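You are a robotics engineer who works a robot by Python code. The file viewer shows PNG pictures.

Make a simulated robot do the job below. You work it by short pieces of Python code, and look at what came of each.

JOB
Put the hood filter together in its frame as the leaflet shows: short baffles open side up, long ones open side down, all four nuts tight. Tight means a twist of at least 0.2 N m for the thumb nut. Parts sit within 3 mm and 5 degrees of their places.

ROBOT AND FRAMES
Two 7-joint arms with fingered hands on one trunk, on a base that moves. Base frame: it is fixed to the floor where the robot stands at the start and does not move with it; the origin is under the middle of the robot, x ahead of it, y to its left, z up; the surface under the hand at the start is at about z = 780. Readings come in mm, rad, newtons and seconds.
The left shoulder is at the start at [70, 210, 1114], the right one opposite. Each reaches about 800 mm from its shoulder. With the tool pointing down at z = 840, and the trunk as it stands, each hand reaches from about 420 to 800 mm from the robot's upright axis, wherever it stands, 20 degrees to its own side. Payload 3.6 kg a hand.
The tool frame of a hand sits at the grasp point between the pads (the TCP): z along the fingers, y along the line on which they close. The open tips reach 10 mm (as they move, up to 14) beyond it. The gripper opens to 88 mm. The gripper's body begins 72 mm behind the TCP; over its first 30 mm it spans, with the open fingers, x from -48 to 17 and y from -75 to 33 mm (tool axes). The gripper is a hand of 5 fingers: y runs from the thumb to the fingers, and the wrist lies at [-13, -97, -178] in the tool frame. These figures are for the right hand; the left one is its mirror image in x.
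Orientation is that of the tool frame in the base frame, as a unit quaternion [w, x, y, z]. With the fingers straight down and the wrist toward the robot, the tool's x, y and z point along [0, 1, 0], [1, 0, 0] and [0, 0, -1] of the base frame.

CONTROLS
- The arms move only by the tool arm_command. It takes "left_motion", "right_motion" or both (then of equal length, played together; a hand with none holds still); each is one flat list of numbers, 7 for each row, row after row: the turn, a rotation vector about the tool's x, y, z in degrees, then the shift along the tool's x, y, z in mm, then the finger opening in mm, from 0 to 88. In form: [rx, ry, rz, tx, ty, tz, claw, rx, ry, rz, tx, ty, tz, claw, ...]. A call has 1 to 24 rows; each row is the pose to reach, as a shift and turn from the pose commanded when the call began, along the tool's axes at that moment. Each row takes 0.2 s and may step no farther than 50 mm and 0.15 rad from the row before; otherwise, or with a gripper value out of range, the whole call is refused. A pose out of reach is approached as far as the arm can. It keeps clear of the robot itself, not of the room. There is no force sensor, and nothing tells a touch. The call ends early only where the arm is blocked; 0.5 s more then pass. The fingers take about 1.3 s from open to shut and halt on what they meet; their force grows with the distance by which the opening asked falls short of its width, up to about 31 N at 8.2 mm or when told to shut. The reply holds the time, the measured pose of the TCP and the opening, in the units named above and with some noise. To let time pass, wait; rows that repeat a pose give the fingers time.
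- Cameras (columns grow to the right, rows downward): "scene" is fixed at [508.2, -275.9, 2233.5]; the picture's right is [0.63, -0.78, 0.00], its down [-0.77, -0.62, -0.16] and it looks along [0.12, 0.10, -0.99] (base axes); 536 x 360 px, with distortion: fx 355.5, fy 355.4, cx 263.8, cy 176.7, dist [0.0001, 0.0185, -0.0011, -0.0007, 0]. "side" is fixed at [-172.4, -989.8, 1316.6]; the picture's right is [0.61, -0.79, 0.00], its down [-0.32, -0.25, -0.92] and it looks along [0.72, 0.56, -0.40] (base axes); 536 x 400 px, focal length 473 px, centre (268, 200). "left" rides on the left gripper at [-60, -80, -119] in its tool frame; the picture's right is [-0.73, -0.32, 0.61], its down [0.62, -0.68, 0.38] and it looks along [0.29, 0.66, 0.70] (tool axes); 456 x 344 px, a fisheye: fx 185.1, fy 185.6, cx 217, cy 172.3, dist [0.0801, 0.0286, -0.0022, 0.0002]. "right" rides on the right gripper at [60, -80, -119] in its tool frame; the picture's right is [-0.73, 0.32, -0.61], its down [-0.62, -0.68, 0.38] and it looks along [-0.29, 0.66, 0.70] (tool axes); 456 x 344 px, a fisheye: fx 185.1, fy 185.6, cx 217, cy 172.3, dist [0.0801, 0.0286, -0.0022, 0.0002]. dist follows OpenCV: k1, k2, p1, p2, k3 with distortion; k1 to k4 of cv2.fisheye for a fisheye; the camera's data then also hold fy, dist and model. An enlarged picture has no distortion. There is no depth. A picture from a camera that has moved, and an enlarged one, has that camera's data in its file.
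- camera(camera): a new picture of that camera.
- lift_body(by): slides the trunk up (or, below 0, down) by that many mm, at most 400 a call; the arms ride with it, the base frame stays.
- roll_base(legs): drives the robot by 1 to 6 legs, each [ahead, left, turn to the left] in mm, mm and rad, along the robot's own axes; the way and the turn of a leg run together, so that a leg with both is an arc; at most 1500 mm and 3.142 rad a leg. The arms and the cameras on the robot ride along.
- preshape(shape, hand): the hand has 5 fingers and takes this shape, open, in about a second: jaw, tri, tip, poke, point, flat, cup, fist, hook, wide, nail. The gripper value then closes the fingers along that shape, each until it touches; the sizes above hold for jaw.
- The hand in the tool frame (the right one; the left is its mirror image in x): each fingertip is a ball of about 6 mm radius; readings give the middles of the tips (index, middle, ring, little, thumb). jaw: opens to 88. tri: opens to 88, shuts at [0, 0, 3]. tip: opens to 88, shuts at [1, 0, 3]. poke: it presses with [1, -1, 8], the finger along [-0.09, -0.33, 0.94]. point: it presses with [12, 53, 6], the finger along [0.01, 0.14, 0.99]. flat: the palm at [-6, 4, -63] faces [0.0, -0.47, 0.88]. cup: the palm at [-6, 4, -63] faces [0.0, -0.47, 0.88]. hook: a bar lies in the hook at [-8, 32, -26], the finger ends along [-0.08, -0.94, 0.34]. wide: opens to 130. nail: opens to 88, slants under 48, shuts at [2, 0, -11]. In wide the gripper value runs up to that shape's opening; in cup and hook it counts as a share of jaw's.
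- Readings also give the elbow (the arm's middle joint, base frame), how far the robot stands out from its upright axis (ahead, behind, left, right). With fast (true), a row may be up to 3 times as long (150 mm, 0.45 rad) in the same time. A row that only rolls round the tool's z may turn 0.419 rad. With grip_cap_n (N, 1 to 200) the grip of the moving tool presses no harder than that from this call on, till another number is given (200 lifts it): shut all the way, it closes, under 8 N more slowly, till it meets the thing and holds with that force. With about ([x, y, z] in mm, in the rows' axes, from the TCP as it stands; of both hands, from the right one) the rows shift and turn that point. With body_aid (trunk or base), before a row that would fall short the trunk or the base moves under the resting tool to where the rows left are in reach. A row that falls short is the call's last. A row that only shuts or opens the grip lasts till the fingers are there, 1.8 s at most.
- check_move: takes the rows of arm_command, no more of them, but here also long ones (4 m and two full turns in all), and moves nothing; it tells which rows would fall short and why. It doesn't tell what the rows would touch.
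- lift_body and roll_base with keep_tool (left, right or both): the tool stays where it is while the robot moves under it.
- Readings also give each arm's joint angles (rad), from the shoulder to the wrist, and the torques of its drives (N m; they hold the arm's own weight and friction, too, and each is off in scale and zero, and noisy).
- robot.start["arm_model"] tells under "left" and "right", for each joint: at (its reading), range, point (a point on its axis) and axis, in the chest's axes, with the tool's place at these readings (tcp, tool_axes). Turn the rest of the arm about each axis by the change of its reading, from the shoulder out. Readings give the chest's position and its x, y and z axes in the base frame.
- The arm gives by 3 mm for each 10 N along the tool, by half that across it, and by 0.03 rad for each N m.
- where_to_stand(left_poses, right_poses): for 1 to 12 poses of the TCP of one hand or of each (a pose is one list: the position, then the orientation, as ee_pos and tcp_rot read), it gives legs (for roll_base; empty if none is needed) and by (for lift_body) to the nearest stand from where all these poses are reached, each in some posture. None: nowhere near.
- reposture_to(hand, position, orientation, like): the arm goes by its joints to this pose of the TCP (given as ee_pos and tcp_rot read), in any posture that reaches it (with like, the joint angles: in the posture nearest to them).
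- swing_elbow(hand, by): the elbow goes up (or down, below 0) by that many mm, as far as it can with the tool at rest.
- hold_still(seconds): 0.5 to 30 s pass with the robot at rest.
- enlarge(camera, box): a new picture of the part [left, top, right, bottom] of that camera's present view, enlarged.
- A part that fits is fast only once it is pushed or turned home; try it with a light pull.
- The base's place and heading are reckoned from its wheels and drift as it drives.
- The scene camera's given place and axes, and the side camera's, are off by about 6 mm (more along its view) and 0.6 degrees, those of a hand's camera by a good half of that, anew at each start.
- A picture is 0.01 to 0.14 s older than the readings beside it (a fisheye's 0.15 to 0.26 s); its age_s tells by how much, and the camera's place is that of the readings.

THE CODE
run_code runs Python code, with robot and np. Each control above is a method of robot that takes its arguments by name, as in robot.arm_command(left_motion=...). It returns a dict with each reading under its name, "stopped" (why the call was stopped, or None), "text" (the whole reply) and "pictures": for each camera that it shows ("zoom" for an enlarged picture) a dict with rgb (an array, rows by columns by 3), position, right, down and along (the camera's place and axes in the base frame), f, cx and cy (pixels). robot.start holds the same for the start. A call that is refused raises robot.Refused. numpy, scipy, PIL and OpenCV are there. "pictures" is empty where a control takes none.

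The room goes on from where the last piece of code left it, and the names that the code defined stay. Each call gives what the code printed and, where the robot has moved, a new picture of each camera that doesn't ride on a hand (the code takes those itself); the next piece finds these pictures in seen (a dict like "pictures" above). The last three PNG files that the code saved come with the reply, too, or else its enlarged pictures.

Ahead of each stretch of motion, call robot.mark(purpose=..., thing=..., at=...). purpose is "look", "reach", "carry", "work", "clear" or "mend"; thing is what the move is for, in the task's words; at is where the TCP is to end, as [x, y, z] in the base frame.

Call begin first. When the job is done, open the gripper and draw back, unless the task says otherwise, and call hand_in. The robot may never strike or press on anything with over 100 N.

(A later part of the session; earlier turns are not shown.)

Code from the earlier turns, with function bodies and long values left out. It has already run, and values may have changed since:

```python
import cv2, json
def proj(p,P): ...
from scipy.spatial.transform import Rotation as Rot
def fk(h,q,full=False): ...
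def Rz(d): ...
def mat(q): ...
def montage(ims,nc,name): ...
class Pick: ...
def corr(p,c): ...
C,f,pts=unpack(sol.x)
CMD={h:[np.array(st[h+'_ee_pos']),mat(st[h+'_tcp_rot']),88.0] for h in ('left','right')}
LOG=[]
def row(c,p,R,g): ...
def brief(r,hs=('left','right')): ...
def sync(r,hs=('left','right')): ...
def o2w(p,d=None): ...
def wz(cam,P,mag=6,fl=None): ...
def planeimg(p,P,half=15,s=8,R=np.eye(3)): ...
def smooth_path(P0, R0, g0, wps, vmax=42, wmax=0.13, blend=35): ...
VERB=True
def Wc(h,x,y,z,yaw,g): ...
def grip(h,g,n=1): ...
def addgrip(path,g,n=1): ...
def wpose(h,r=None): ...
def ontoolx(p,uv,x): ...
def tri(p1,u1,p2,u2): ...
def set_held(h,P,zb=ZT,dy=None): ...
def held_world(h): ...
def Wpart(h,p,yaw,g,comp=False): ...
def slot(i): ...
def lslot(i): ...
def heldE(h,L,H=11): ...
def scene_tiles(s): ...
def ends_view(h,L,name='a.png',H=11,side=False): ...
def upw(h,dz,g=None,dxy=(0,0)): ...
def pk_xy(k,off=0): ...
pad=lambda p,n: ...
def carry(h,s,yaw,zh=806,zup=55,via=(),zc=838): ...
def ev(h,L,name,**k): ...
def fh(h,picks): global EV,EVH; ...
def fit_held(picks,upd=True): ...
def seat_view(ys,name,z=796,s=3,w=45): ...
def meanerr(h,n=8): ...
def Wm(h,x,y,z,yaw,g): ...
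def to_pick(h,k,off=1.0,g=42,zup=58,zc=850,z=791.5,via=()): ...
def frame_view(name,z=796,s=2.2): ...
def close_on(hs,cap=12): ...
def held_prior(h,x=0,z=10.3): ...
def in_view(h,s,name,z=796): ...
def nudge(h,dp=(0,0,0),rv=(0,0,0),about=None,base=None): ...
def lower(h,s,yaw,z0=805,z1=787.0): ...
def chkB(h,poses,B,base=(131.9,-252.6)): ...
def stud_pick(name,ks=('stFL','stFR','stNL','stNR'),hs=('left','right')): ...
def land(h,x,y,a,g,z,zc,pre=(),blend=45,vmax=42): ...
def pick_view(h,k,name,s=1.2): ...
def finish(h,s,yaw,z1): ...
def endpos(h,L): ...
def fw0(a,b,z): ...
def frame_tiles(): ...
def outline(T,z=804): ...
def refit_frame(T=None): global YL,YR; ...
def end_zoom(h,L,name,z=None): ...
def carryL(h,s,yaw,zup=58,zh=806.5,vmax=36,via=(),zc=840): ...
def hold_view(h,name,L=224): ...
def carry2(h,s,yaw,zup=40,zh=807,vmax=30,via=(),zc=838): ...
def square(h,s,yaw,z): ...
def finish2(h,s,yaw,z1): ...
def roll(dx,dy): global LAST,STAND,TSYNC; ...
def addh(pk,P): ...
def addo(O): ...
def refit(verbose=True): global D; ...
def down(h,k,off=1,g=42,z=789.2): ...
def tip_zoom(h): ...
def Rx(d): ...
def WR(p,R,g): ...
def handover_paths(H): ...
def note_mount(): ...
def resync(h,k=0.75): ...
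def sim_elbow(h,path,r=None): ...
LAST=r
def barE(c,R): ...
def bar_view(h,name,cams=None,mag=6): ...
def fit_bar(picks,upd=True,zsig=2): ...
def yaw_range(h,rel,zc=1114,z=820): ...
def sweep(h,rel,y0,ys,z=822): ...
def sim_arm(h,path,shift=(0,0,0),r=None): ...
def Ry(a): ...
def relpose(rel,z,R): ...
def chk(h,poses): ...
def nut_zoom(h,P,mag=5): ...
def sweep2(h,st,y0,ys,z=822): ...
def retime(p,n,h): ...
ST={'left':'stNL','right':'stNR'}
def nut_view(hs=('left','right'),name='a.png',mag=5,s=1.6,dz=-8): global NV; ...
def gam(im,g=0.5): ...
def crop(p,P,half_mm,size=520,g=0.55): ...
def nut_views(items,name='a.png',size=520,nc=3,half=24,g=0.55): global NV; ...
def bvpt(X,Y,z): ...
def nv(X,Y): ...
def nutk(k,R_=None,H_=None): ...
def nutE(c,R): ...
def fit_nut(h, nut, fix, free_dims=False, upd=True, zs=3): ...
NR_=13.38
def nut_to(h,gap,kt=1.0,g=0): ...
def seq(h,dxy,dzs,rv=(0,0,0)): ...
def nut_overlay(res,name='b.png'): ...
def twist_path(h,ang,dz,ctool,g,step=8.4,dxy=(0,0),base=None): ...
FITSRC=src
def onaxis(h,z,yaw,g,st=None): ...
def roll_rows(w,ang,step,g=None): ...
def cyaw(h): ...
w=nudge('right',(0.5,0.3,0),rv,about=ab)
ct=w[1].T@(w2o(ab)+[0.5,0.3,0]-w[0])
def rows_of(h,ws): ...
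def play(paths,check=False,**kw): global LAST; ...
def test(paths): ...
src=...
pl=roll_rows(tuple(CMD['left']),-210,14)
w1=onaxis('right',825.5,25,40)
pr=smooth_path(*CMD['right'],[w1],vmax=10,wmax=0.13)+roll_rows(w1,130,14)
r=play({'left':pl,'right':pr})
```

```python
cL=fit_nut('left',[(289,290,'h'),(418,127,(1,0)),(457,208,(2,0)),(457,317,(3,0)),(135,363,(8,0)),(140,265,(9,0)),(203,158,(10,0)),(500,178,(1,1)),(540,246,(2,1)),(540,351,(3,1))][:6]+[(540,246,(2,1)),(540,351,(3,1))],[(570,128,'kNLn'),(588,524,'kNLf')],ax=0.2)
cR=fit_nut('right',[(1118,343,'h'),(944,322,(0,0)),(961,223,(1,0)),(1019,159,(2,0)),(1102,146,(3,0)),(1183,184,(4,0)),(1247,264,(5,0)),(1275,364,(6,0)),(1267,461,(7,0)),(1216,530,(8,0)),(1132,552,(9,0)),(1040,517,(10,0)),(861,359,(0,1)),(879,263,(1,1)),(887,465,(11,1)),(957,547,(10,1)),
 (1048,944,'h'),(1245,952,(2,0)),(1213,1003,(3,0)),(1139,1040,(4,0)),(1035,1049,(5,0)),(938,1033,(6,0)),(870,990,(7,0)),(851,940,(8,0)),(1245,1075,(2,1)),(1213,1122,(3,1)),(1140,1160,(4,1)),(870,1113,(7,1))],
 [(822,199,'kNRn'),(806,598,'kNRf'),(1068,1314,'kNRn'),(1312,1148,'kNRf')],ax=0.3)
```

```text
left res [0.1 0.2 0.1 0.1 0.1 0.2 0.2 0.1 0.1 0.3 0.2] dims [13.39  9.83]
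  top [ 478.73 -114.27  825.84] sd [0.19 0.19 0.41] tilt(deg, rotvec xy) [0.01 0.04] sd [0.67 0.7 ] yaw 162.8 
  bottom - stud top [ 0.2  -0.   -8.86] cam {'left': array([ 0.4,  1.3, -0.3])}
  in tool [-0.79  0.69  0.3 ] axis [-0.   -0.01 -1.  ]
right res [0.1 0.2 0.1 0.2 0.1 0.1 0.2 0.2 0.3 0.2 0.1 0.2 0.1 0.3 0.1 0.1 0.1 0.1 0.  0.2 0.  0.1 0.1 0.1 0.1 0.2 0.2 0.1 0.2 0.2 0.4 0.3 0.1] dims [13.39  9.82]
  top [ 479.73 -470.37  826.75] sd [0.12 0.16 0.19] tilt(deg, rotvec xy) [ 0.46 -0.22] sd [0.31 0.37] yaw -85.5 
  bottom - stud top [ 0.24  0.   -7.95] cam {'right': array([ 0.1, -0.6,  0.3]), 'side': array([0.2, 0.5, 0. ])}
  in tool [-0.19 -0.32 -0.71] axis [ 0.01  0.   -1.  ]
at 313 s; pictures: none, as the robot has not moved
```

```python
YH={'left':62,'right':178}; YLo={'left':-178,'right':-62}
YAW={'left':-155.,'right':155.}; ZT_={'left':825.0,'right':825.5}
def stroke_rows(h,yaw1,z,g,step=18):
    y0=YAW[h]; sg=np.sign(yaw1-y0); w1=onaxis(h,z,y0+sg*7.5,g)
    ang=yaw1-(y0+sg*7.5); N=1
    while True:
        v=np.minimum(1,np.minimum((np.arange(N)+2.2)/2.8,(N-np.arange(N))/2.2))
        if v.sum()*step>=abs(ang): break
        N+=1
    return [(CMD[h][0].copy(),CMD[h][1].copy(),g),w1]+[(w1[0].copy(),w1[1]@Rz(-ang*t),g) for t in np.cumsum(v)/v.sum()]
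def half(turn=(),back=(),cap=10,dz=0.0,to=None,step=18,op=38):
    P={}; Y={}
    for h in turn: Y[h]=(to or {}).get(h,YLo[h]); P[h]=stroke_rows(h,Y[h],ZT_[h],0,step)
    for h in back: ZT_[h]-=dz; Y[h]=(to or {}).get(h,YH[h]); P[h]=stroke_rows(h,Y[h],ZT_[h],op,step)
    r=play(P,grip_cap_n=cap); YAW.update(Y); return r
r=half(['right'],['left'],dz=0.8); brief(r)
r=half(['left'],['right'],dz=0.7); brief(r)
nut_views([('left','left'),('right','right'),('side','left'),('side','right')],size=700,nc=2,half=24)
```

```text
right t=317.6 rows=15 world [ 478.25 -471.39  823.54] err [-1.19 -3.44 -1.76] rot [ 0.26  0.03 -0.3 ] w 20.1
left t=317.6 rows=15 world [ 479.29 -115.09  825.64] err [ 0.98 -4.01  1.74] rot [-0.18 -0.51 -0.08] w 38.1
t 317.6 stopped None base [82.1, -290.8, 0.028] chest [89.5, -291.4, 1111.2]
  left [482.0, -110.0, 825.2] ypr [62.46 -0.03 -0.11] w 38.1 q [1.995, 0.344, -2.435, 2.239, 1.276, -1.401, 2.918] elb [426.9, 14.3, 1214.6]
  right [484.3, -466.3, 823.1] ypr [-61.76   0.11   0.03] w 20.1 q [2.012, 0.379, -2.463, 2.269, 1.272, -1.398, 2.943] elb [438.7, -587.8, 1216.4]
left t=322.4 rows=16 world [ 478.1  -113.98  824.84] err [-0.22 -2.91  0.94] rot [-0.07 -0.16 -0.02] w 17.4
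right t=322.4 rows=16 world [ 480.27 -469.71  825.14] err [ 0.81 -1.74  0.54] rot [ 0.07  0.24 -0.48] w 38.4
t 322.4 stopped None base [82.1, -290.8, 0.028] chest [88.2, -290.8, 1113.2]
  left [480.8, -108.9, 824.4] ypr [-177.49   -0.24   -0.09] w 17.4 q [1.791, 0.565, -2.244, 1.689, 2.267, -1.403, -2.313] elb [414.8, 75.2, 1156.6]
  right [486.3, -464.6, 824.7] ypr [178.06  -0.24   0.09] w 38.4 q [1.791, 0.628, -2.238, 1.717, 2.251, -1.407, -2.29] elb [425.3, -653.1, 1149.2]
at 322 s; pictures: scene, side, a.png
```

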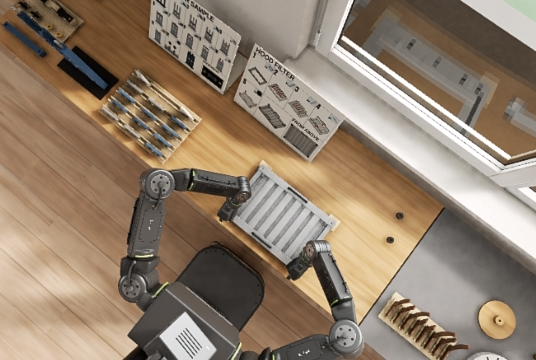

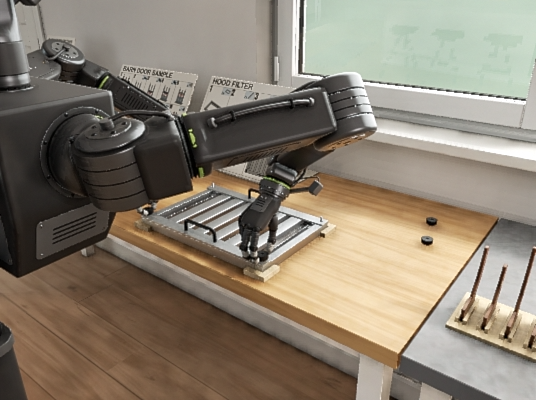

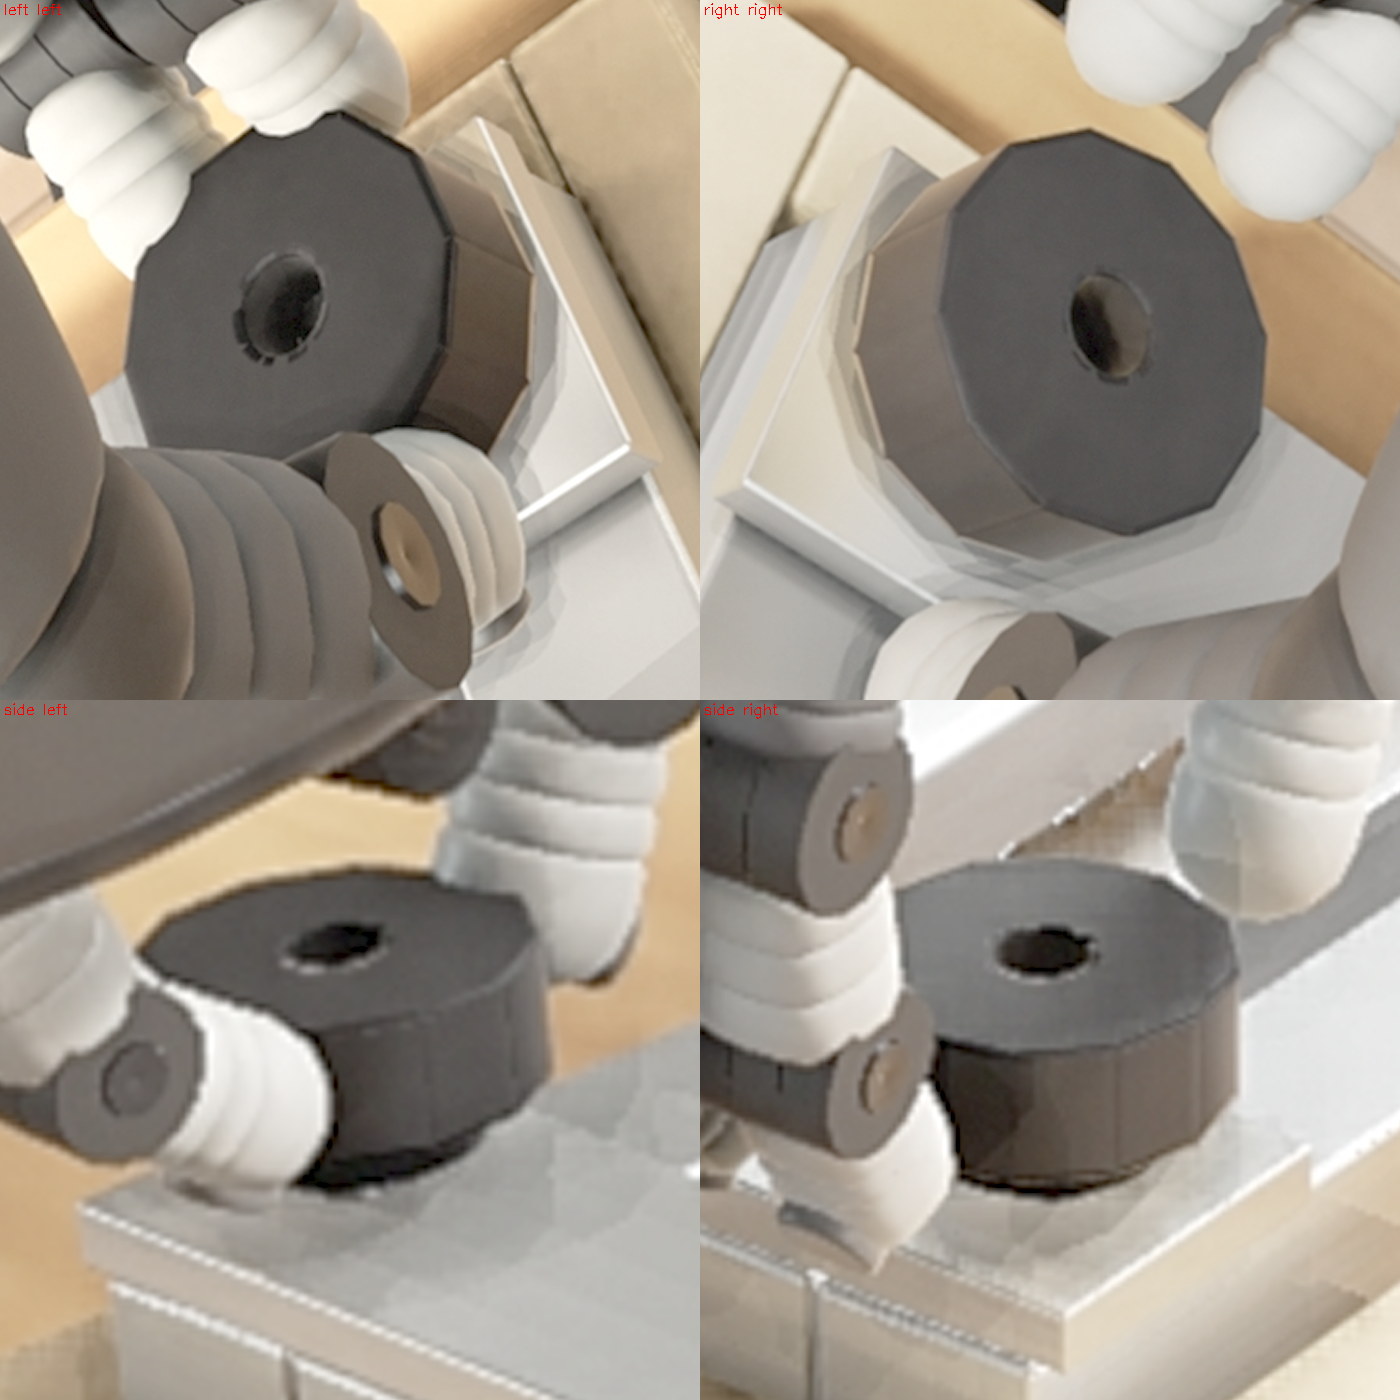

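```python
def nut_z(st,zg,cam='side'):
    P=np.r_[pts[st][:2],zg]; p=wz(cam,P,6); 
    if cam=='side': p=corr(p,np.array([0,0,0,0.2,0.5,0]))
    im,(p,u0,v0,sc)=crop(p,P,24,480,1.0); g=cv2.GaussianBlur(im.mean(-1),(0,0),2); yy,xx=np.mgrid[:480,:480]
    e=lambda cx,cy,a,b:((xx-cx)/a)**2+((yy-cy)/b)**2
    k=np.zeros((61,121)); ky,kx=np.mgrid[-30:31,-60:61]; inn=(kx/26)**2+(ky/11)**2<1; out=((kx/58)**2+(ky/28)**2<1)&((kx/42)**2+(ky/20)**2>1)
    k[inn]=-1/inn.sum(); k[out]=1/out.sum(); s=cv2.filter2D(np.log(np.minimum(g,90)+5),-1,k); s[e(240,240,25,35)>1]=-9
    cy,cx=np.unravel_index(np.argmax(s),s.shape)
    for _ in range(3):
        lo=np.median(g[e(cx,cy,18,7)<1]); hi=np.median(g[(e(cx,cy,58,28)<1)&(e(cx,cy,44,21)>1)]); w=np.clip((hi-g)/(hi-lo)*2-.6,0,1)*(e(cx,cy,42,21)<1); cx=(w*xx).sum()/w.sum(); cy=(w*yy).sum()/w.sum()
    uv=np.array([u0+cx/sc,v0+cy/sc]); zs=np.arange(815,835,.02); d=[np.linalg.norm(proj(p,np.r_[pts[st][:2],z])-uv) for z in zs]; i=int(np.argmin(d))
    im=gam(im,.55).copy(); cv2.drawMarker(im,(int(cx),int(cy)),(255,0,0),0,12,1); cv2.putText(im,f'{st} {zs[i]:.2f}',(3,16),0,.6,(255,0,0),2)
    return round(zs[i],2),round(d[i]*sc/10,2),im
NZ={'left':825.2,'right':826.1}; IM=[]
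def report():
    for h in('left','right'):
        z,e,im=nut_z(ST[h],NZ[h]); print('   ',h,'top z',z,'off-axis',e); IM.append(cv2.resize(im,(300,300),interpolation=cv2.INTER_AREA))
report()
ZT_['left']=824.2; ZT_['right']=824.6
for i in range(4):
    half(['right'],['left'],dz=0.67); half(['left'],['right'],dz=0.67)
    for h in NZ: NZ[h]-=0.67
    report()
montage(IM[0::2]+IM[1::2],5,'a.png')
```

```text
left top z 825.18 off-axis 0.36
    right top z 825.84 off-axis 0.06
right t=327.5 rows=16 world [ 479.45 -471.5   822.74] err [ 0.01 -3.54 -1.66] rot [ 0.15 -0.   -0.16] w 20.1
left t=327.5 rows=16 world [ 477.09 -114.97  824.24] err [-1.22 -3.91  1.01] rot [-0.4  -0.46  0.17] w 38.5
left t=332.5 rows=16 world [ 477.4  -113.87  823.54] err [-0.92 -2.81  0.31] rot [-0.39 -0.49  0.06] w 19.9
right t=332.5 rows=16 world [ 478.46 -470.89  824.94] err [-0.99 -2.94  1.21] rot [ 0.16  0.49 -0.64] w 36.8
    left top z 824.54 off-axis 0.46
    right top z 825.22 off-axis 0.06
right t=337.8 rows=16 world [ 478.55 -471.8   824.14] err [-0.89 -3.84  0.41] rot [ 0.43  0.31 -0.52] w 17.2
left t=337.8 rows=16 world [ 478.1  -113.98  821.34] err [-0.22 -2.91 -1.22] rot [-0.04 -0.43  0.17] w 38.2
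left t=342.8 rows=16 world [ 476.8  -113.56  823.14] err [-1.52 -2.51  0.58] rot [-0.07 -0.16  0.22] w 17.7
right t=342.8 rows=16 world [ 479.66 -470.81  823.54] err [ 0.21 -2.84  0.48] rot [ 0.4   0.24 -0.16] w 37.8
    left top z 823.84 off-axis 0.34
    right top z 824.58 off-axis 0.02
right t=347.8 rows=16 world [ 478.16 -470.39  821.84] err [-1.29 -2.44 -1.22] rot [ 0.26  0.03 -0.52] w 19.5
left t=347.8 rows=16 world [ 478.4  -113.98  822.64] err [ 0.08 -2.91  0.75] rot [-0.12 -0.29  0.17] w 38.8
left t=352.8 rows=16 world [ 478.48 -115.38  822.54] err [ 0.18 -4.31  0.65] rot [-0.4  -0.32 -0.02] w 18.0
right t=352.8 rows=16 world [ 477.86 -470.69  820.54] err [-1.59 -2.74 -1.85] rot [ 0.24  0.4  -0.16] w 38.1
    left top z 823.18 off-axis 0.4
    right top z 823.92 off-axis 0.04
right t=357.9 rows=16 world [ 479.15 -471.6   821.94] err [-0.29 -3.64 -0.45] rot [-0.04 -0.17 -0.3 ] w 17.1
left t=357.9 rows=16 world [ 478.29 -114.58  822.84] err [-0.02 -3.51  1.62] rot [-0.43 -0.57  0.06] w 38.6
left t=362.9 rows=16 world [ 477.89 -114.47  820.94] err [-0.42 -3.41 -0.28] rot [-0.31 -0.4  -0.1 ] w 18.9
right t=362.9 rows=16 world [ 478.77 -469.5   821.84] err [-0.69 -1.54  0.12] rot [ 0.23  0.08 -0.32] w 38.3
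    left top z 822.6 off-axis 0.33
    right top z 823.42 off-axis 0.03
at 363 s; pictures: scene, side, a.png
```

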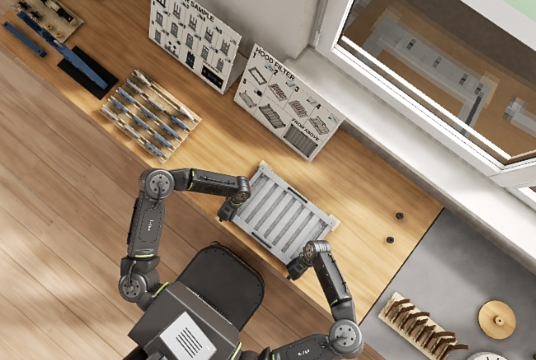

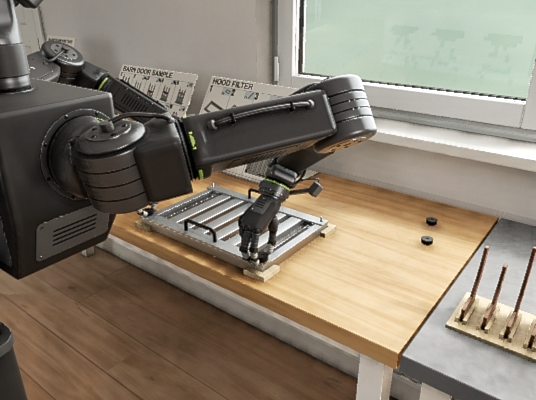

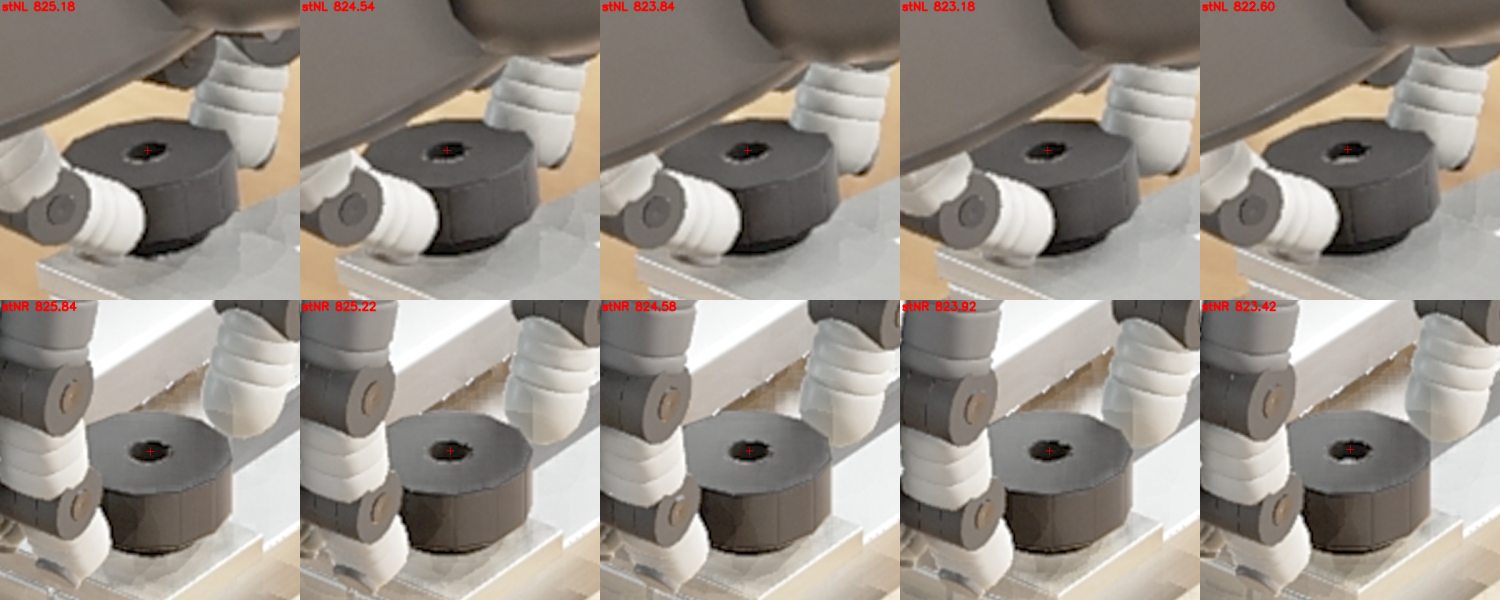

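```python
def nut_angle(h,zt,cam=None,st=None):
    P=np.r_[pts[st or ST[h]][:2],zt-0.2]; p=wz(cam or h,P,6); im,X,Y=planeimg(p,P,18); g=cv2.GaussianBlur(np.log(im.mean(-1)+6).astype(np.float32),(0,0),1.0)
    gy,gx=np.gradient(g); x0,y0=X[0,0],Y[0,0]; s=8
    def samp(A,x,y): return cv2.remap(A.astype(np.float32),((y0-y)*s).astype(np.float32)[None],((x0-x)*s).astype(np.float32)[None],cv2.INTER_LINEAR)[0]
    def score(a,cx,cy,k=1):
        an=np.radians(a+15+30*np.arange(12)); t=np.linspace(-2.7,2.7,9); r=NR_*np.cos(np.radians(15))*k
        nx=np.repeat(np.cos(an),9); ny=np.repeat(np.sin(an),9); tt=np.tile(t,12); x=cx+r*nx-tt*ny; y=cy+r*ny+tt*nx
        gn=-(samp(gy,x,y)*nx+samp(gx,x,y)*ny); gt=(samp(gy,x,y)*ny-samp(gx,x,y)*nx)
        v=np.clip(np.abs(gn)-2*np.abs(gt),0,None); return np.sqrt(v).mean()
    best=max(((score(a,cx,cy),a,cx,cy) for a in np.arange(0,30,3) for cx in np.arange(-3,3.1,.4) for cy in np.arange(-3,3.1,.4)))
    from scipy.optimize import minimize
    o=minimize(lambda v:-score(v[0]*10,v[1],v[2],1+v[3]/13),[best[1]/10,best[2],best[3],0],method='Nelder-Mead',options=dict(initial_simplex=np.array([best[1]/10,best[2],best[3],0])+np.vstack([np.zeros(4),np.eye(4)*.2]))).x
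    a=o[0]*10; im=gam(im.astype(np.uint8),.5).copy()
    for i in range(12):
        t=np.radians(a+30*i); x=o[1]+NR_*np.cos(t); y=o[2]+NR_*np.sin(t); cv2.circle(im,(int((y0-y)*s),int((x0-x)*s)),2,(255,0,0),-1)
    cv2.putText(im,f'{h} {a%30:.1f}',(3,14),0,.5,(255,0,0),1)
    return round(a%30,1),im
ims=[]
for h in('left','right'):
    a,im=nut_angle(h,NZ[h]); print(h,a); ims.append(cv2.resize(im,None,fx=2,fy=2))
montage(ims,2,'a.png')
def jac(h,r=None):
    r=r or LAST; q=np.array(r[h+'_joint angles']); CA=np.array(r['chest axes']).T; p,R,P,A=fk(h,q,True)
    return np.hstack([np.cross(A,p-P)@CA.T/1000,A@CA.T])
for h in('left','right'): print(np.round(jac(h),3),LAST[h+'_joint torques'])
```

```text
left 21.3
right 24.1
[[ 0.29  0.01  0.33  0.03 -1.    0.  ]
 [ 0.03  0.26  0.01 -0.22 -0.01  0.98]
 [ 0.16 -0.29  0.21 -0.81 -0.56 -0.18]
 [-0.33 -0.11 -0.   -0.17  0.52 -0.84]
 [-0.13 -0.14  0.07 -0.47  0.71  0.53]
 [ 0.12 -0.14 -0.07 -0.56 -0.7   0.44]
 [-0.01  0.03  0.01  0.6   0.03  0.8 ]] [14.5, -0.54, 4.17, -1.55, -0.26, -0.72, 0.06]
[[ 0.29  0.01  0.32  0.03 -1.    0.  ]
 [ 0.03 -0.25  0.01  0.22  0.01 -0.98]
 [ 0.16  0.29  0.21  0.81 -0.57  0.17]
 [-0.33  0.1   0.    0.17  0.5   0.85]
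 [-0.13  0.13  0.07  0.45  0.73 -0.52]
 [ 0.12  0.15 -0.07  0.58 -0.68 -0.45]
 [-0.01 -0.03  0.01 -0.6   0.02 -0.8 ]] [12.97, -1.52, 4.81, -0.17, 0.23, -0.29, -0.01]
at 363 s; pictures: a.png
```

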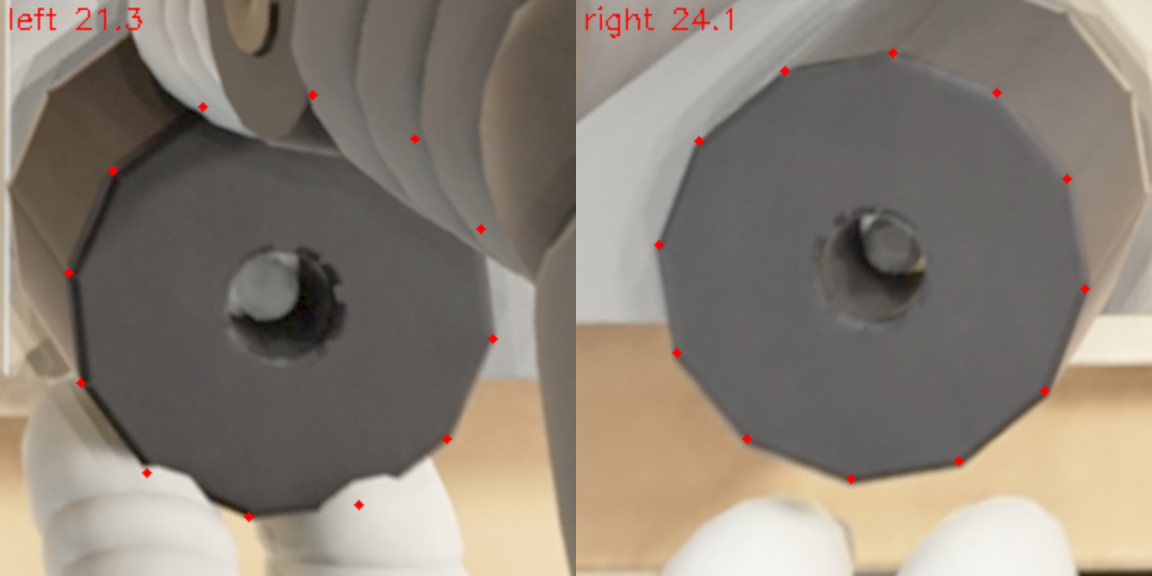

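```python
TQ=[]
def rep2(hs=('left','right'),name='a.png',side=True):
    ims=[]
    for h in hs:
        a,im=nut_angle(h,NZ[h]); ims.append(cv2.resize(im,(480,480),interpolation=cv2.INTER_CUBIC)); q=LAST[h+'_joint torques']; TQ.append((h,LAST['t'],YAW[h],CMD[h][2],np.array(q)))
        print('  ',h,'yaw',YAW[h],'nut angle',a,'tau',q,'w',LAST[h+'_gripper_width'])
    return ims
ZT_['left']=821.3; ZT_['right']=821.8
half(['right'],['left'],dz=0.3); NZ['right']-=0.67; i1=rep2()
half(['left'],['right'],dz=0.5); NZ['left']-=0.6; i2=rep2()
montage(i1+i2,2,'a.png'); IM=[]; report(); montage(IM,2,'b.png')
```

```text
right t=368.0 rows=16 world [ 478.96 -470.4   821.14] err [-0.49 -2.44 -0.46] rot [ 0.45  0.19 -0.77] w 20.2
left t=368.0 rows=16 world [ 479.9  -113.89  821.44] err [ 1.58 -2.81  0.74] rot [-0.23 -0.26 -0.08] w 35.1
   left yaw 62 nut angle 21.3 tau [11.53, -0.68, 3.14, -0.42, -0.1, -0.43, 0.05] w 35.1
   right yaw -62 nut angle 9.8 tau [12.25, -1.75, 5.37, -0.41, -0.54, 0.41, 0.11] w 20.2
left t=372.8 rows=16 world [ 480.12 -121.89  818.54] err [  1.88 -10.81  -2.16] rot [-0.55 -0.65  0.71] w 12.4
right t=372.8 rows=16 world [ 480.46 -471.01  820.94] err [ 1.01 -3.04 -0.16] rot [ 0.15  0.16 -0.64] w 37.2
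   left yaw -178 nut angle 11.5 tau [14.12, 4.66, -0.63, -0.94, -1.66, -5.58, 0.56] w 12.4
   right yaw 178 nut angle 8.4 tau [12.22, -1.46, 4.76, -0.3, 0.26, -0.27, -0.01] w 37.2
    left top z 822.72 off-axis 0.83
    right top z 822.88 off-axis 0.07
at 373 s; pictures: scene, side, a.png, b.png
```

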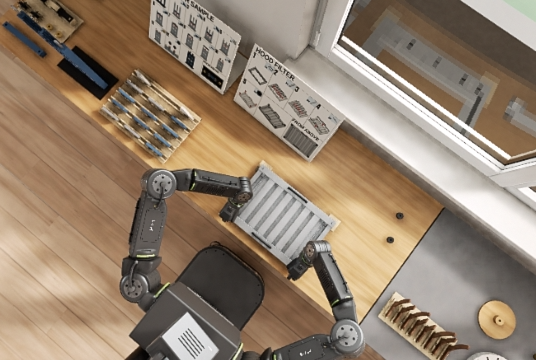

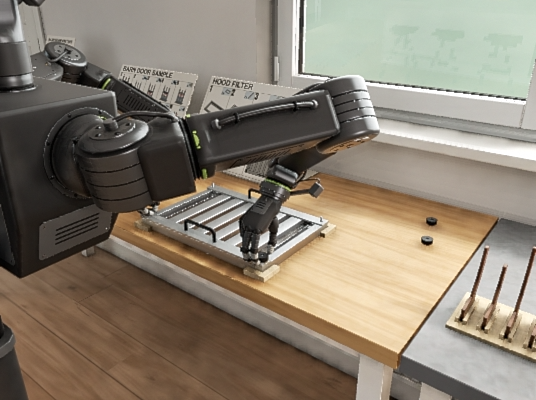

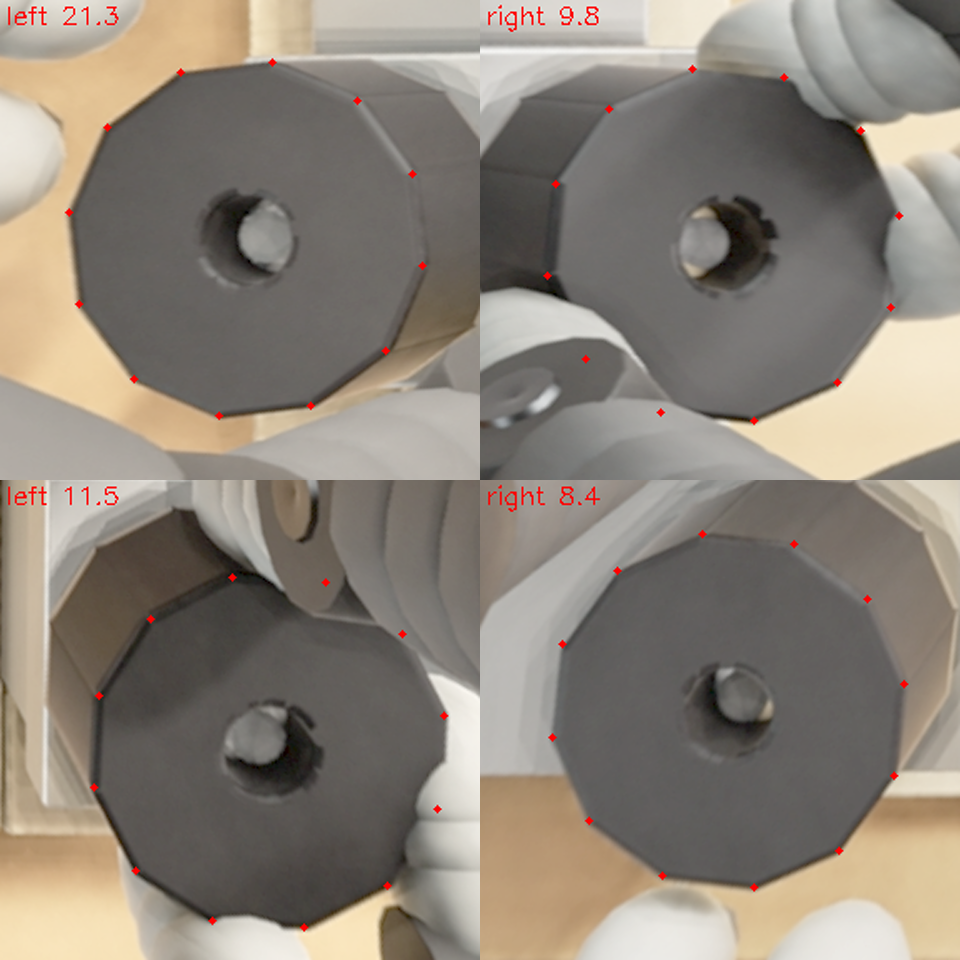

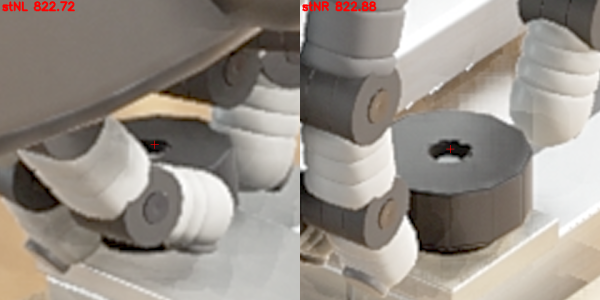

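```python
def wrench(h,base,tau=None,r=None):
    r=r or LAST; J=jac(h,r); d=np.array(tau if tau is not None else r[h+'_joint torques'])-np.array(base); sg=np.array([.5,.5,.4,.4,.12,.12,.05])
    A=J/sg[:,None]; pr=np.diag(1/np.array([30,30,30,.3,.3,1.]))
    A2=np.vstack([A,pr]); x=np.linalg.lstsq(A2,np.r_[d/sg,np.zeros(6)],rcond=None)[0]; C=np.linalg.inv(A2.T@A2)
    tp=wpose(h,r)[0]; dv=(tp-pts[ST[h]])/1000; g=np.array([-dv[1],dv[0],0,0,0,1]); 
    print(h,'force on part',np.round(x[:3],1),'moment',np.round(x[3:],2),'twist about stud',round(g@x,2),'+-',round(float(np.sqrt(g@C@g)),2),'res',np.round(d-J@x,2)); return x
BL=[13.0,-1.4,4.9,-0.3,0.15,-0.25,-0.02]
wrench('left',BL); wrench('left',[14.5,-0.54,4.17,-1.55,-0.26,-0.72,0.06])
print(LAST['left_fingertips'])
nut_views([('left','left'),('side','left')],size=700,nc=2,half=34)
z=wz('scene',pts['stNR'],6); z2=wz('scene',pts['stFL'],6); z3=wz('scene',pts['stFR'],6)
for zz,k in((z2,'stFL'),(z3,'stFR')): pass
pk2=Pick([(k,zz,proj(zz,pts[k]),[proj(zz,pts[k])]) for zz,k in((z2,'stFL'),(z3,'stFR'))],2,'b.png',half=25,sc=6)
```

```text
left force on part [-6.2 24.4 10.7] moment [ 0.    0.18 -0.36] twist about stud -0.37 +- 0.1 res [-0.54  0.05  0.38 -0.3  -0.   -0.05 -0.  ]
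left force on part [-8.2 20.6  8.5] moment [ 0.09  0.04 -0.4 ] twist about stud -0.43 +- 0.1 res [-0.83  0.34  0.79 -0.07 -0.05 -0.05  0.01]
[[-7.9, 17.2, 4.3], [9.0, 6.5, 1.1], [21.0, -3.3, -54.8], [30.0, -4.7, -58.4], [-0.8, -13.6, 3.1]]
at 373 s; pictures: a.png, b.png
```

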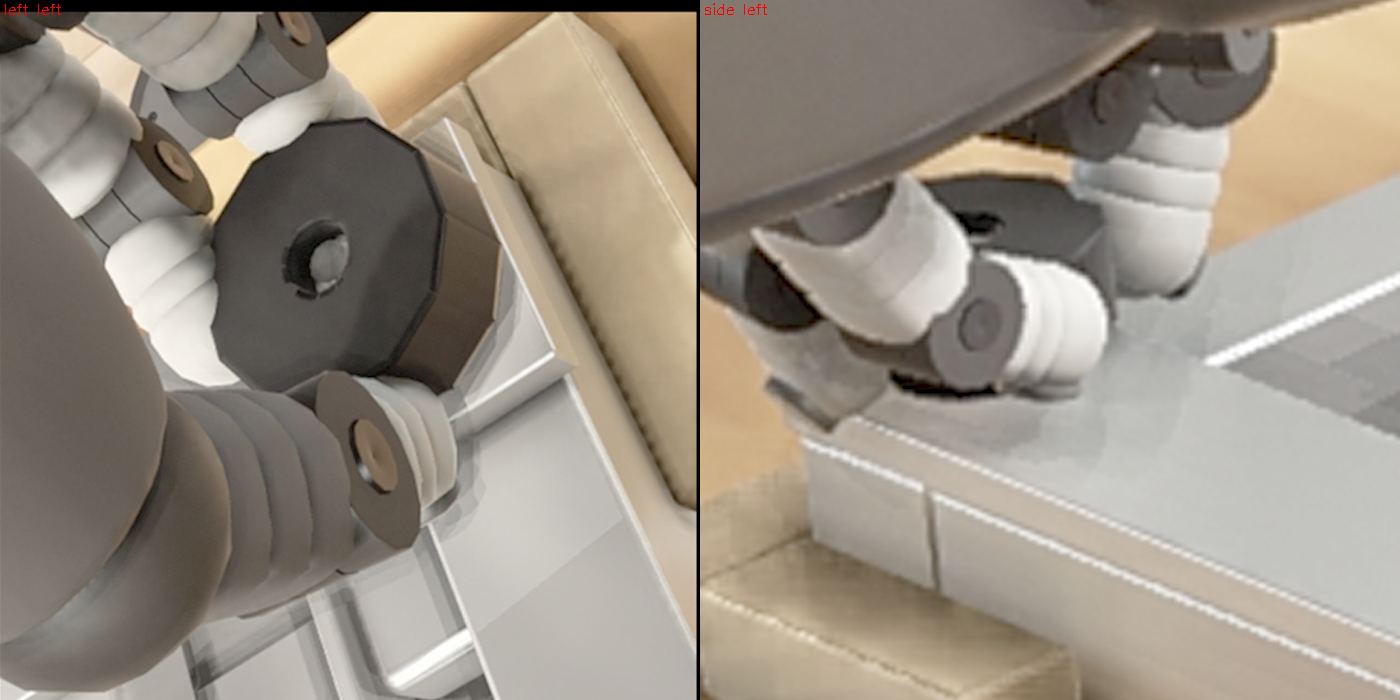

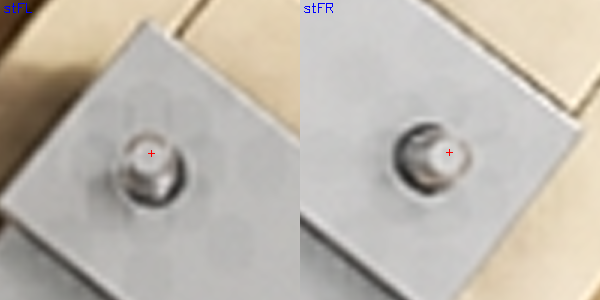

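```python
ZT_['left']=821.0; ZT_['right']=821.0
r=half(['right'],['left'],cap=18,to={'right':128,'left':-128},step=10); i1=rep2()
wrench('right',[11.4,-1.72,5.46,-0.31,0.36,-0.21,-0.02])
montage(i1,2,'a.png')
```

```text
right t=376.2 rows=8 world [ 481.47 -469.92  821.74] err [ 2.01 -1.94  0.94] rot [ 0.22  0.15 -0.25] w 16.7
left t=376.2 rows=8 world [ 479.   -113.28  821.04] err [ 0.68 -2.21  0.34] rot [-0.11 -0.29  0.01] w 38.0
   left yaw -128 nut angle 12.7 tau [11.71, -1.1, 5.32, 0.09, 0.42, -0.16, -0.06] w 38.0
   right yaw 128 nut angle 28.0 tau [9.98, -1.03, 5.25, 1.21, 0.85, -0.61, 0.12] w 16.7
right force on part [-4.3  0.   0.4] moment [ 0.17 -0.17 -0.19] twist about stud -0.19 +- 0.13 res [-0.47  0.62  0.42  0.22 -0.03  0.01 -0.  ]
at 376 s; pictures: scene, side, a.png
```

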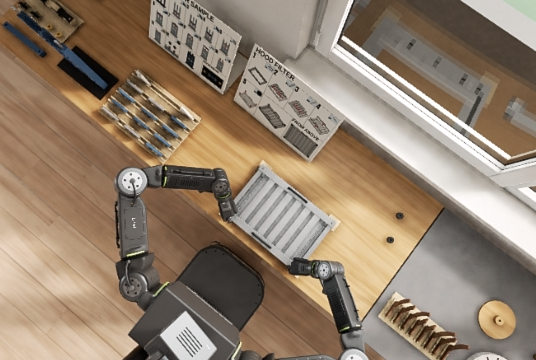

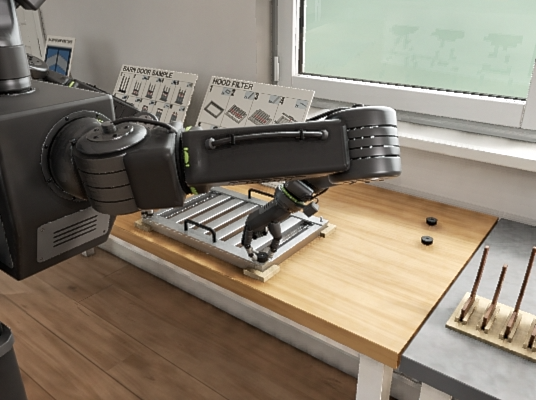

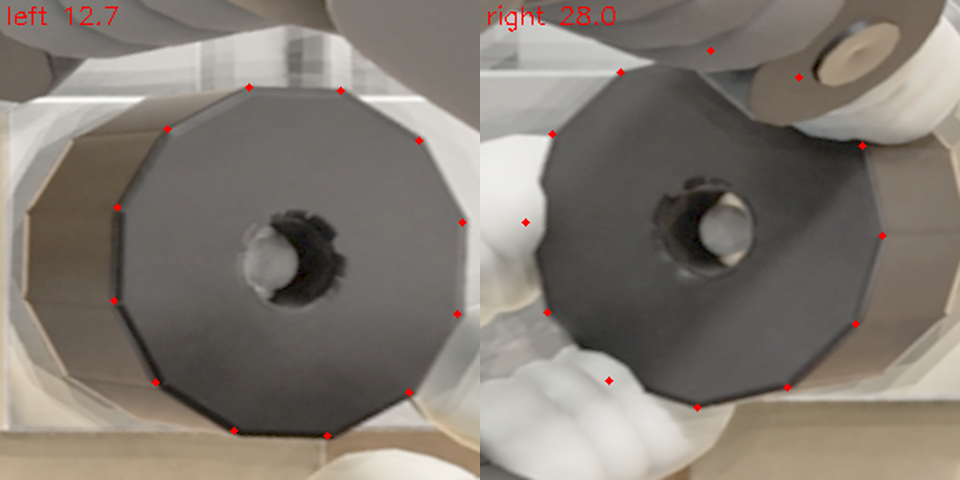

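```python
def tighten(hs,ang,cap=22,step=5):
    P={}
    for h in hs:
        P[h]=([(CMD[h][0].copy(),CMD[h][1].copy(),0)])+roll_rows((CMD[h][0],CMD[h][1],0),-ang,step); YAW[h]-=ang
    return play(P,grip_cap_n=cap)
print(LAST['right_fingertips'])
r=tighten(['left','right'],22); i1=rep2(); print(r['left_fingertips'],r['right_fingertips'])
wrench('left',[11.7,-1.2,5.35,-0.2,0.3,-0.15,-0.06]); wrench('right',[10.0,-1.8,5.3,0.8,0.35,0.1,0.03])
montage(i1,2,'a.png')
```

```text
[[7.4, 15.2, 3.2], [-8.5, 11.6, 3.5], [-21.3, -4.0, -54.8], [-31.1, -3.8, -59.5], [-0.3, -15.4, 2.4]]
left t=379.2 rows=7 world [ 479.99 -114.39  820.74] err [ 1.68 -3.31  0.04] rot [ 0.01 -0.36  0.54] w 16.7
right t=379.2 rows=7 world [ 482.77 -469.93  820.64] err [ 3.31 -1.94 -0.16] rot [ 0.23  0.24 -0.32] w 16.2
   left yaw -150 nut angle 12.0 tau [10.91, -1.28, 4.63, 1.08, 0.49, -1.05, -0.11] w 16.7
   right yaw 106 nut angle 2.8 tau [8.05, -1.49, 4.37, 2.54, 0.92, -0.99, 0.27] w 16.2
[[-9.1, 16.2, 2.7], [8.6, 16.3, 2.5], [21.4, -3.8, -54.9], [31.2, -5.6, -59.4], [-4.1, -13.6, 2.1]] [[7.0, 15.5, 3.4], [-8.5, 11.6, 3.5], [-21.3, -4.0, -54.8], [-31.1, -3.8, -59.5], [-0.3, -15.4, 2.4]]
left force on part [-3.8  1.1  1. ] moment [ 0.05 -0.01 -0.25] twist about stud -0.24 +- 0.12 res [-0.04 -0.03  0.06  0.02 -0.01 -0.    0.  ]
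right force on part [-5.9 -1.   1. ] moment [ 0.04  0.03 -0.05] twist about stud -0.05 +- 0.14 res [-0.53  0.16  0.41 -0.05 -0.01 -0.02  0.  ]
at 379 s; pictures: scene, side, a.png
```

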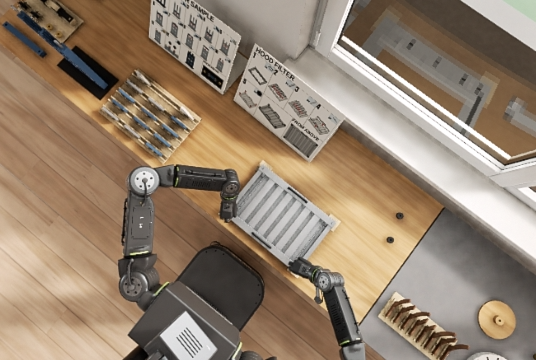

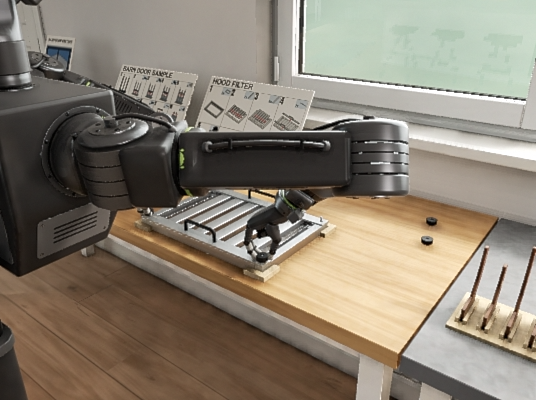

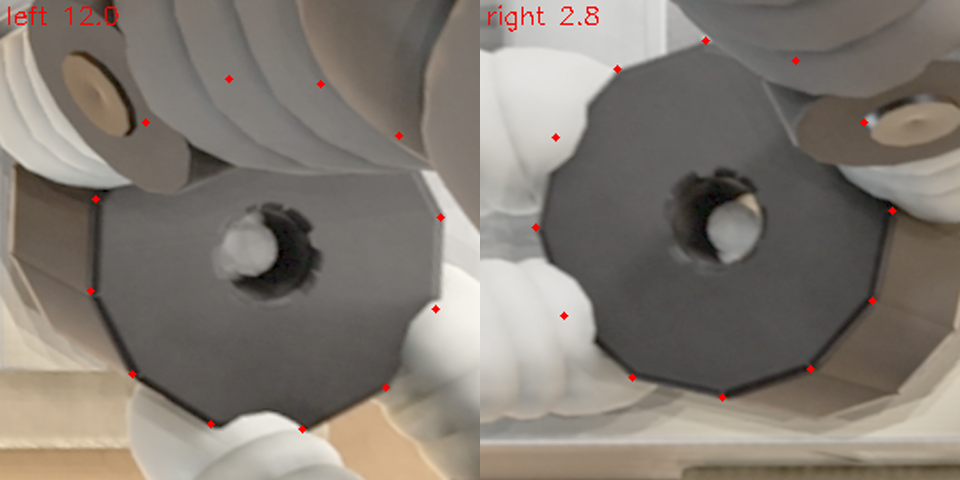

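```python
def turn(d,cap=22,step=7):
    P={}
    for h,a in d.items():
        P[h]=([] if CMD[h][2]==0 else [(CMD[h][0].copy(),CMD[h][1].copy(),0)])+roll_rows((CMD[h][0],CMD[h][1],0),-a,min(step,a/4)); YAW[h]-=a
    return play(P,grip_cap_n=cap)
r=turn({'left':14,'right':40}); i1=rep2(); print(r['left_fingertips'],r['right_fingertips'])
wrench('left',[12.0,-1.3,5.2,-0.4,0.2,-0.2,-0.06]); wrench('right',[7.2,-2.0,5.1,2.2,0.15,0.55,0.1])
montage(i1,2,'a.png')
```

```text
left t=381.3 rows=7 world [ 478.5  -113.38  819.94] err [ 0.18 -2.31 -0.76] rot [-0.01 -0.22  0.71] w 17.2
right t=381.3 rows=7 world [ 482.15 -471.33  820.54] err [ 2.71 -3.34 -0.26] rot [ 0.08  0.25 -0.44] w 16.7
   left yaw -164 nut angle 13.0 tau [13.04, -2.15, 6.21, 0.48, 0.7, 0.17, -0.37] w 17.2
   right yaw 66 nut angle 28.2 tau [6.65, -2.48, 5.05, 4.56, 1.0, 0.91, 0.28] w 16.7
[[-7.3, 14.4, 2.4], [7.1, 16.1, 3.2], [21.4, -3.8, -54.9], [31.2, -5.6, -59.4], [-2.2, -14.6, 1.9]] [[6.8, 14.2, 2.1], [-7.4, 11.9, 2.5], [-21.3, -4.0, -54.8], [-31.1, -3.8, -59.5], [-2.1, -16.6, 2.7]]
left force on part [-0.3 -3.   1.8] moment [-0.14 -0.13 -0.18] twist about stud -0.18 +- 0.11 res [ 0.44  0.13 -0.34  0.21  0.01  0.04 -0.  ]
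right force on part [-4.3  2.5  2.4] moment [ 0.25 -0.02  0.04] twist about stud 0.04 +- 0.17 res [-0.13  0.33 -0.04 -0.1   0.06  0.04 -0.01]
at 381 s; pictures: scene, side, a.png
```

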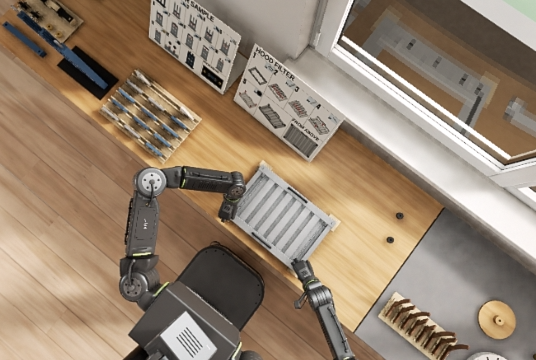

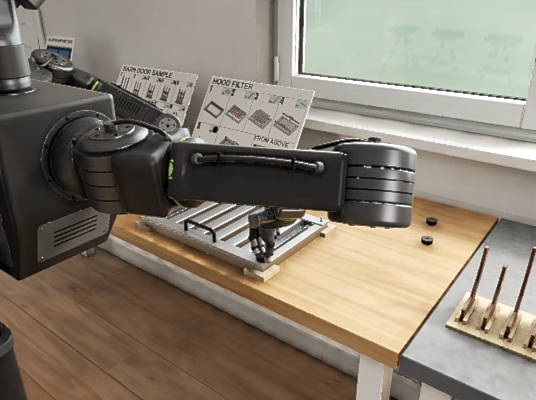

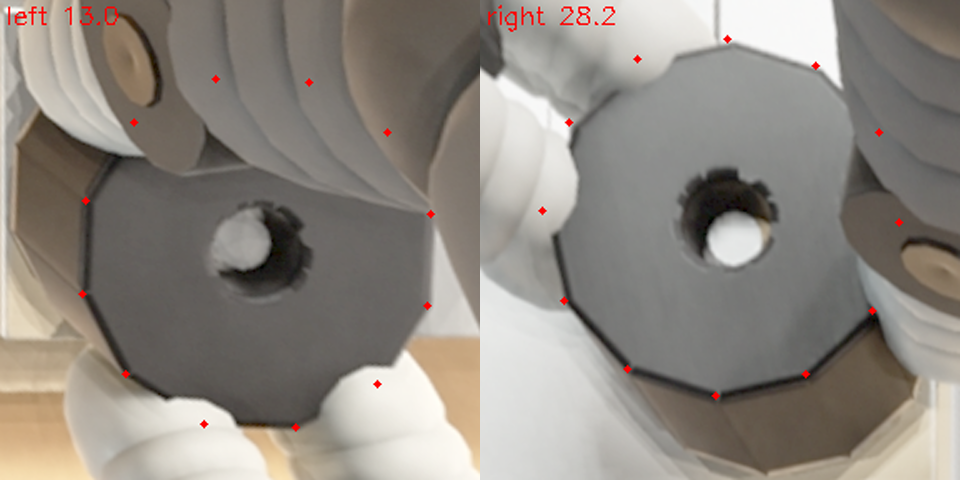

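```python
r=turn({'left':14,'right':40},cap=31); i1=rep2(); print(r['left_fingertips'],r['right_fingertips'])
wrench('left',[13.0,-1.4,4.9,-0.3,0.15,-0.25,-0.02]); wrench('right',[6.2,-0.8,5.0,2.8,-0.15,0.8,0.1])
montage(i1,2,'a.png')
```

```text
left t=383.2 rows=7 world [ 480.75 -108.1   819.64] err [ 2.38  2.99 -1.06] rot [ 0.01 -0.4   0.38] w 11.7
right t=383.2 rows=7 world [ 480.44 -472.31  819.04] err [ 1.01 -4.34 -1.76] rot [ 0.1   0.57 -0.29] w 13.6
   left yaw -178 nut angle 12.8 tau [10.69, -6.77, 9.14, 5.13, 4.21, 1.48, -0.56] w 11.7
   right yaw 26 nut angle 25.0 tau [8.79, -4.35, 8.12, 5.98, -0.44, 2.85, 0.45] w 13.6
[[-6.4, 0.2, -2.6], [5.0, 15.6, 2.7], [21.4, -3.8, -54.9], [31.2, -5.6, -59.4], [-1.3, -7.0, 0.5]] [[4.0, 11.3, 1.5], [-7.4, 9.2, 2.3], [-21.3, -4.0, -54.8], [-31.1, -3.8, -59.5], [-4.0, -13.0, 1.3]]
left force on part [ -9.4 -19.9   0.8] moment [-0.15 -0.03  0.02] twist about stud 0.04 +- 0.11 res [ 0.32  0.04 -0.28  0.08  0.02  0.03 -0.01]
right force on part [ 0.9 10.   6.4] moment [-0.15 -0.03 -0.1 ] twist about stud -0.09 +- 0.14 res [ 0.14 -0.27 -0.08  0.07 -0.01 -0.03  0.  ]
at 383 s; pictures: scene, side, a.png
```

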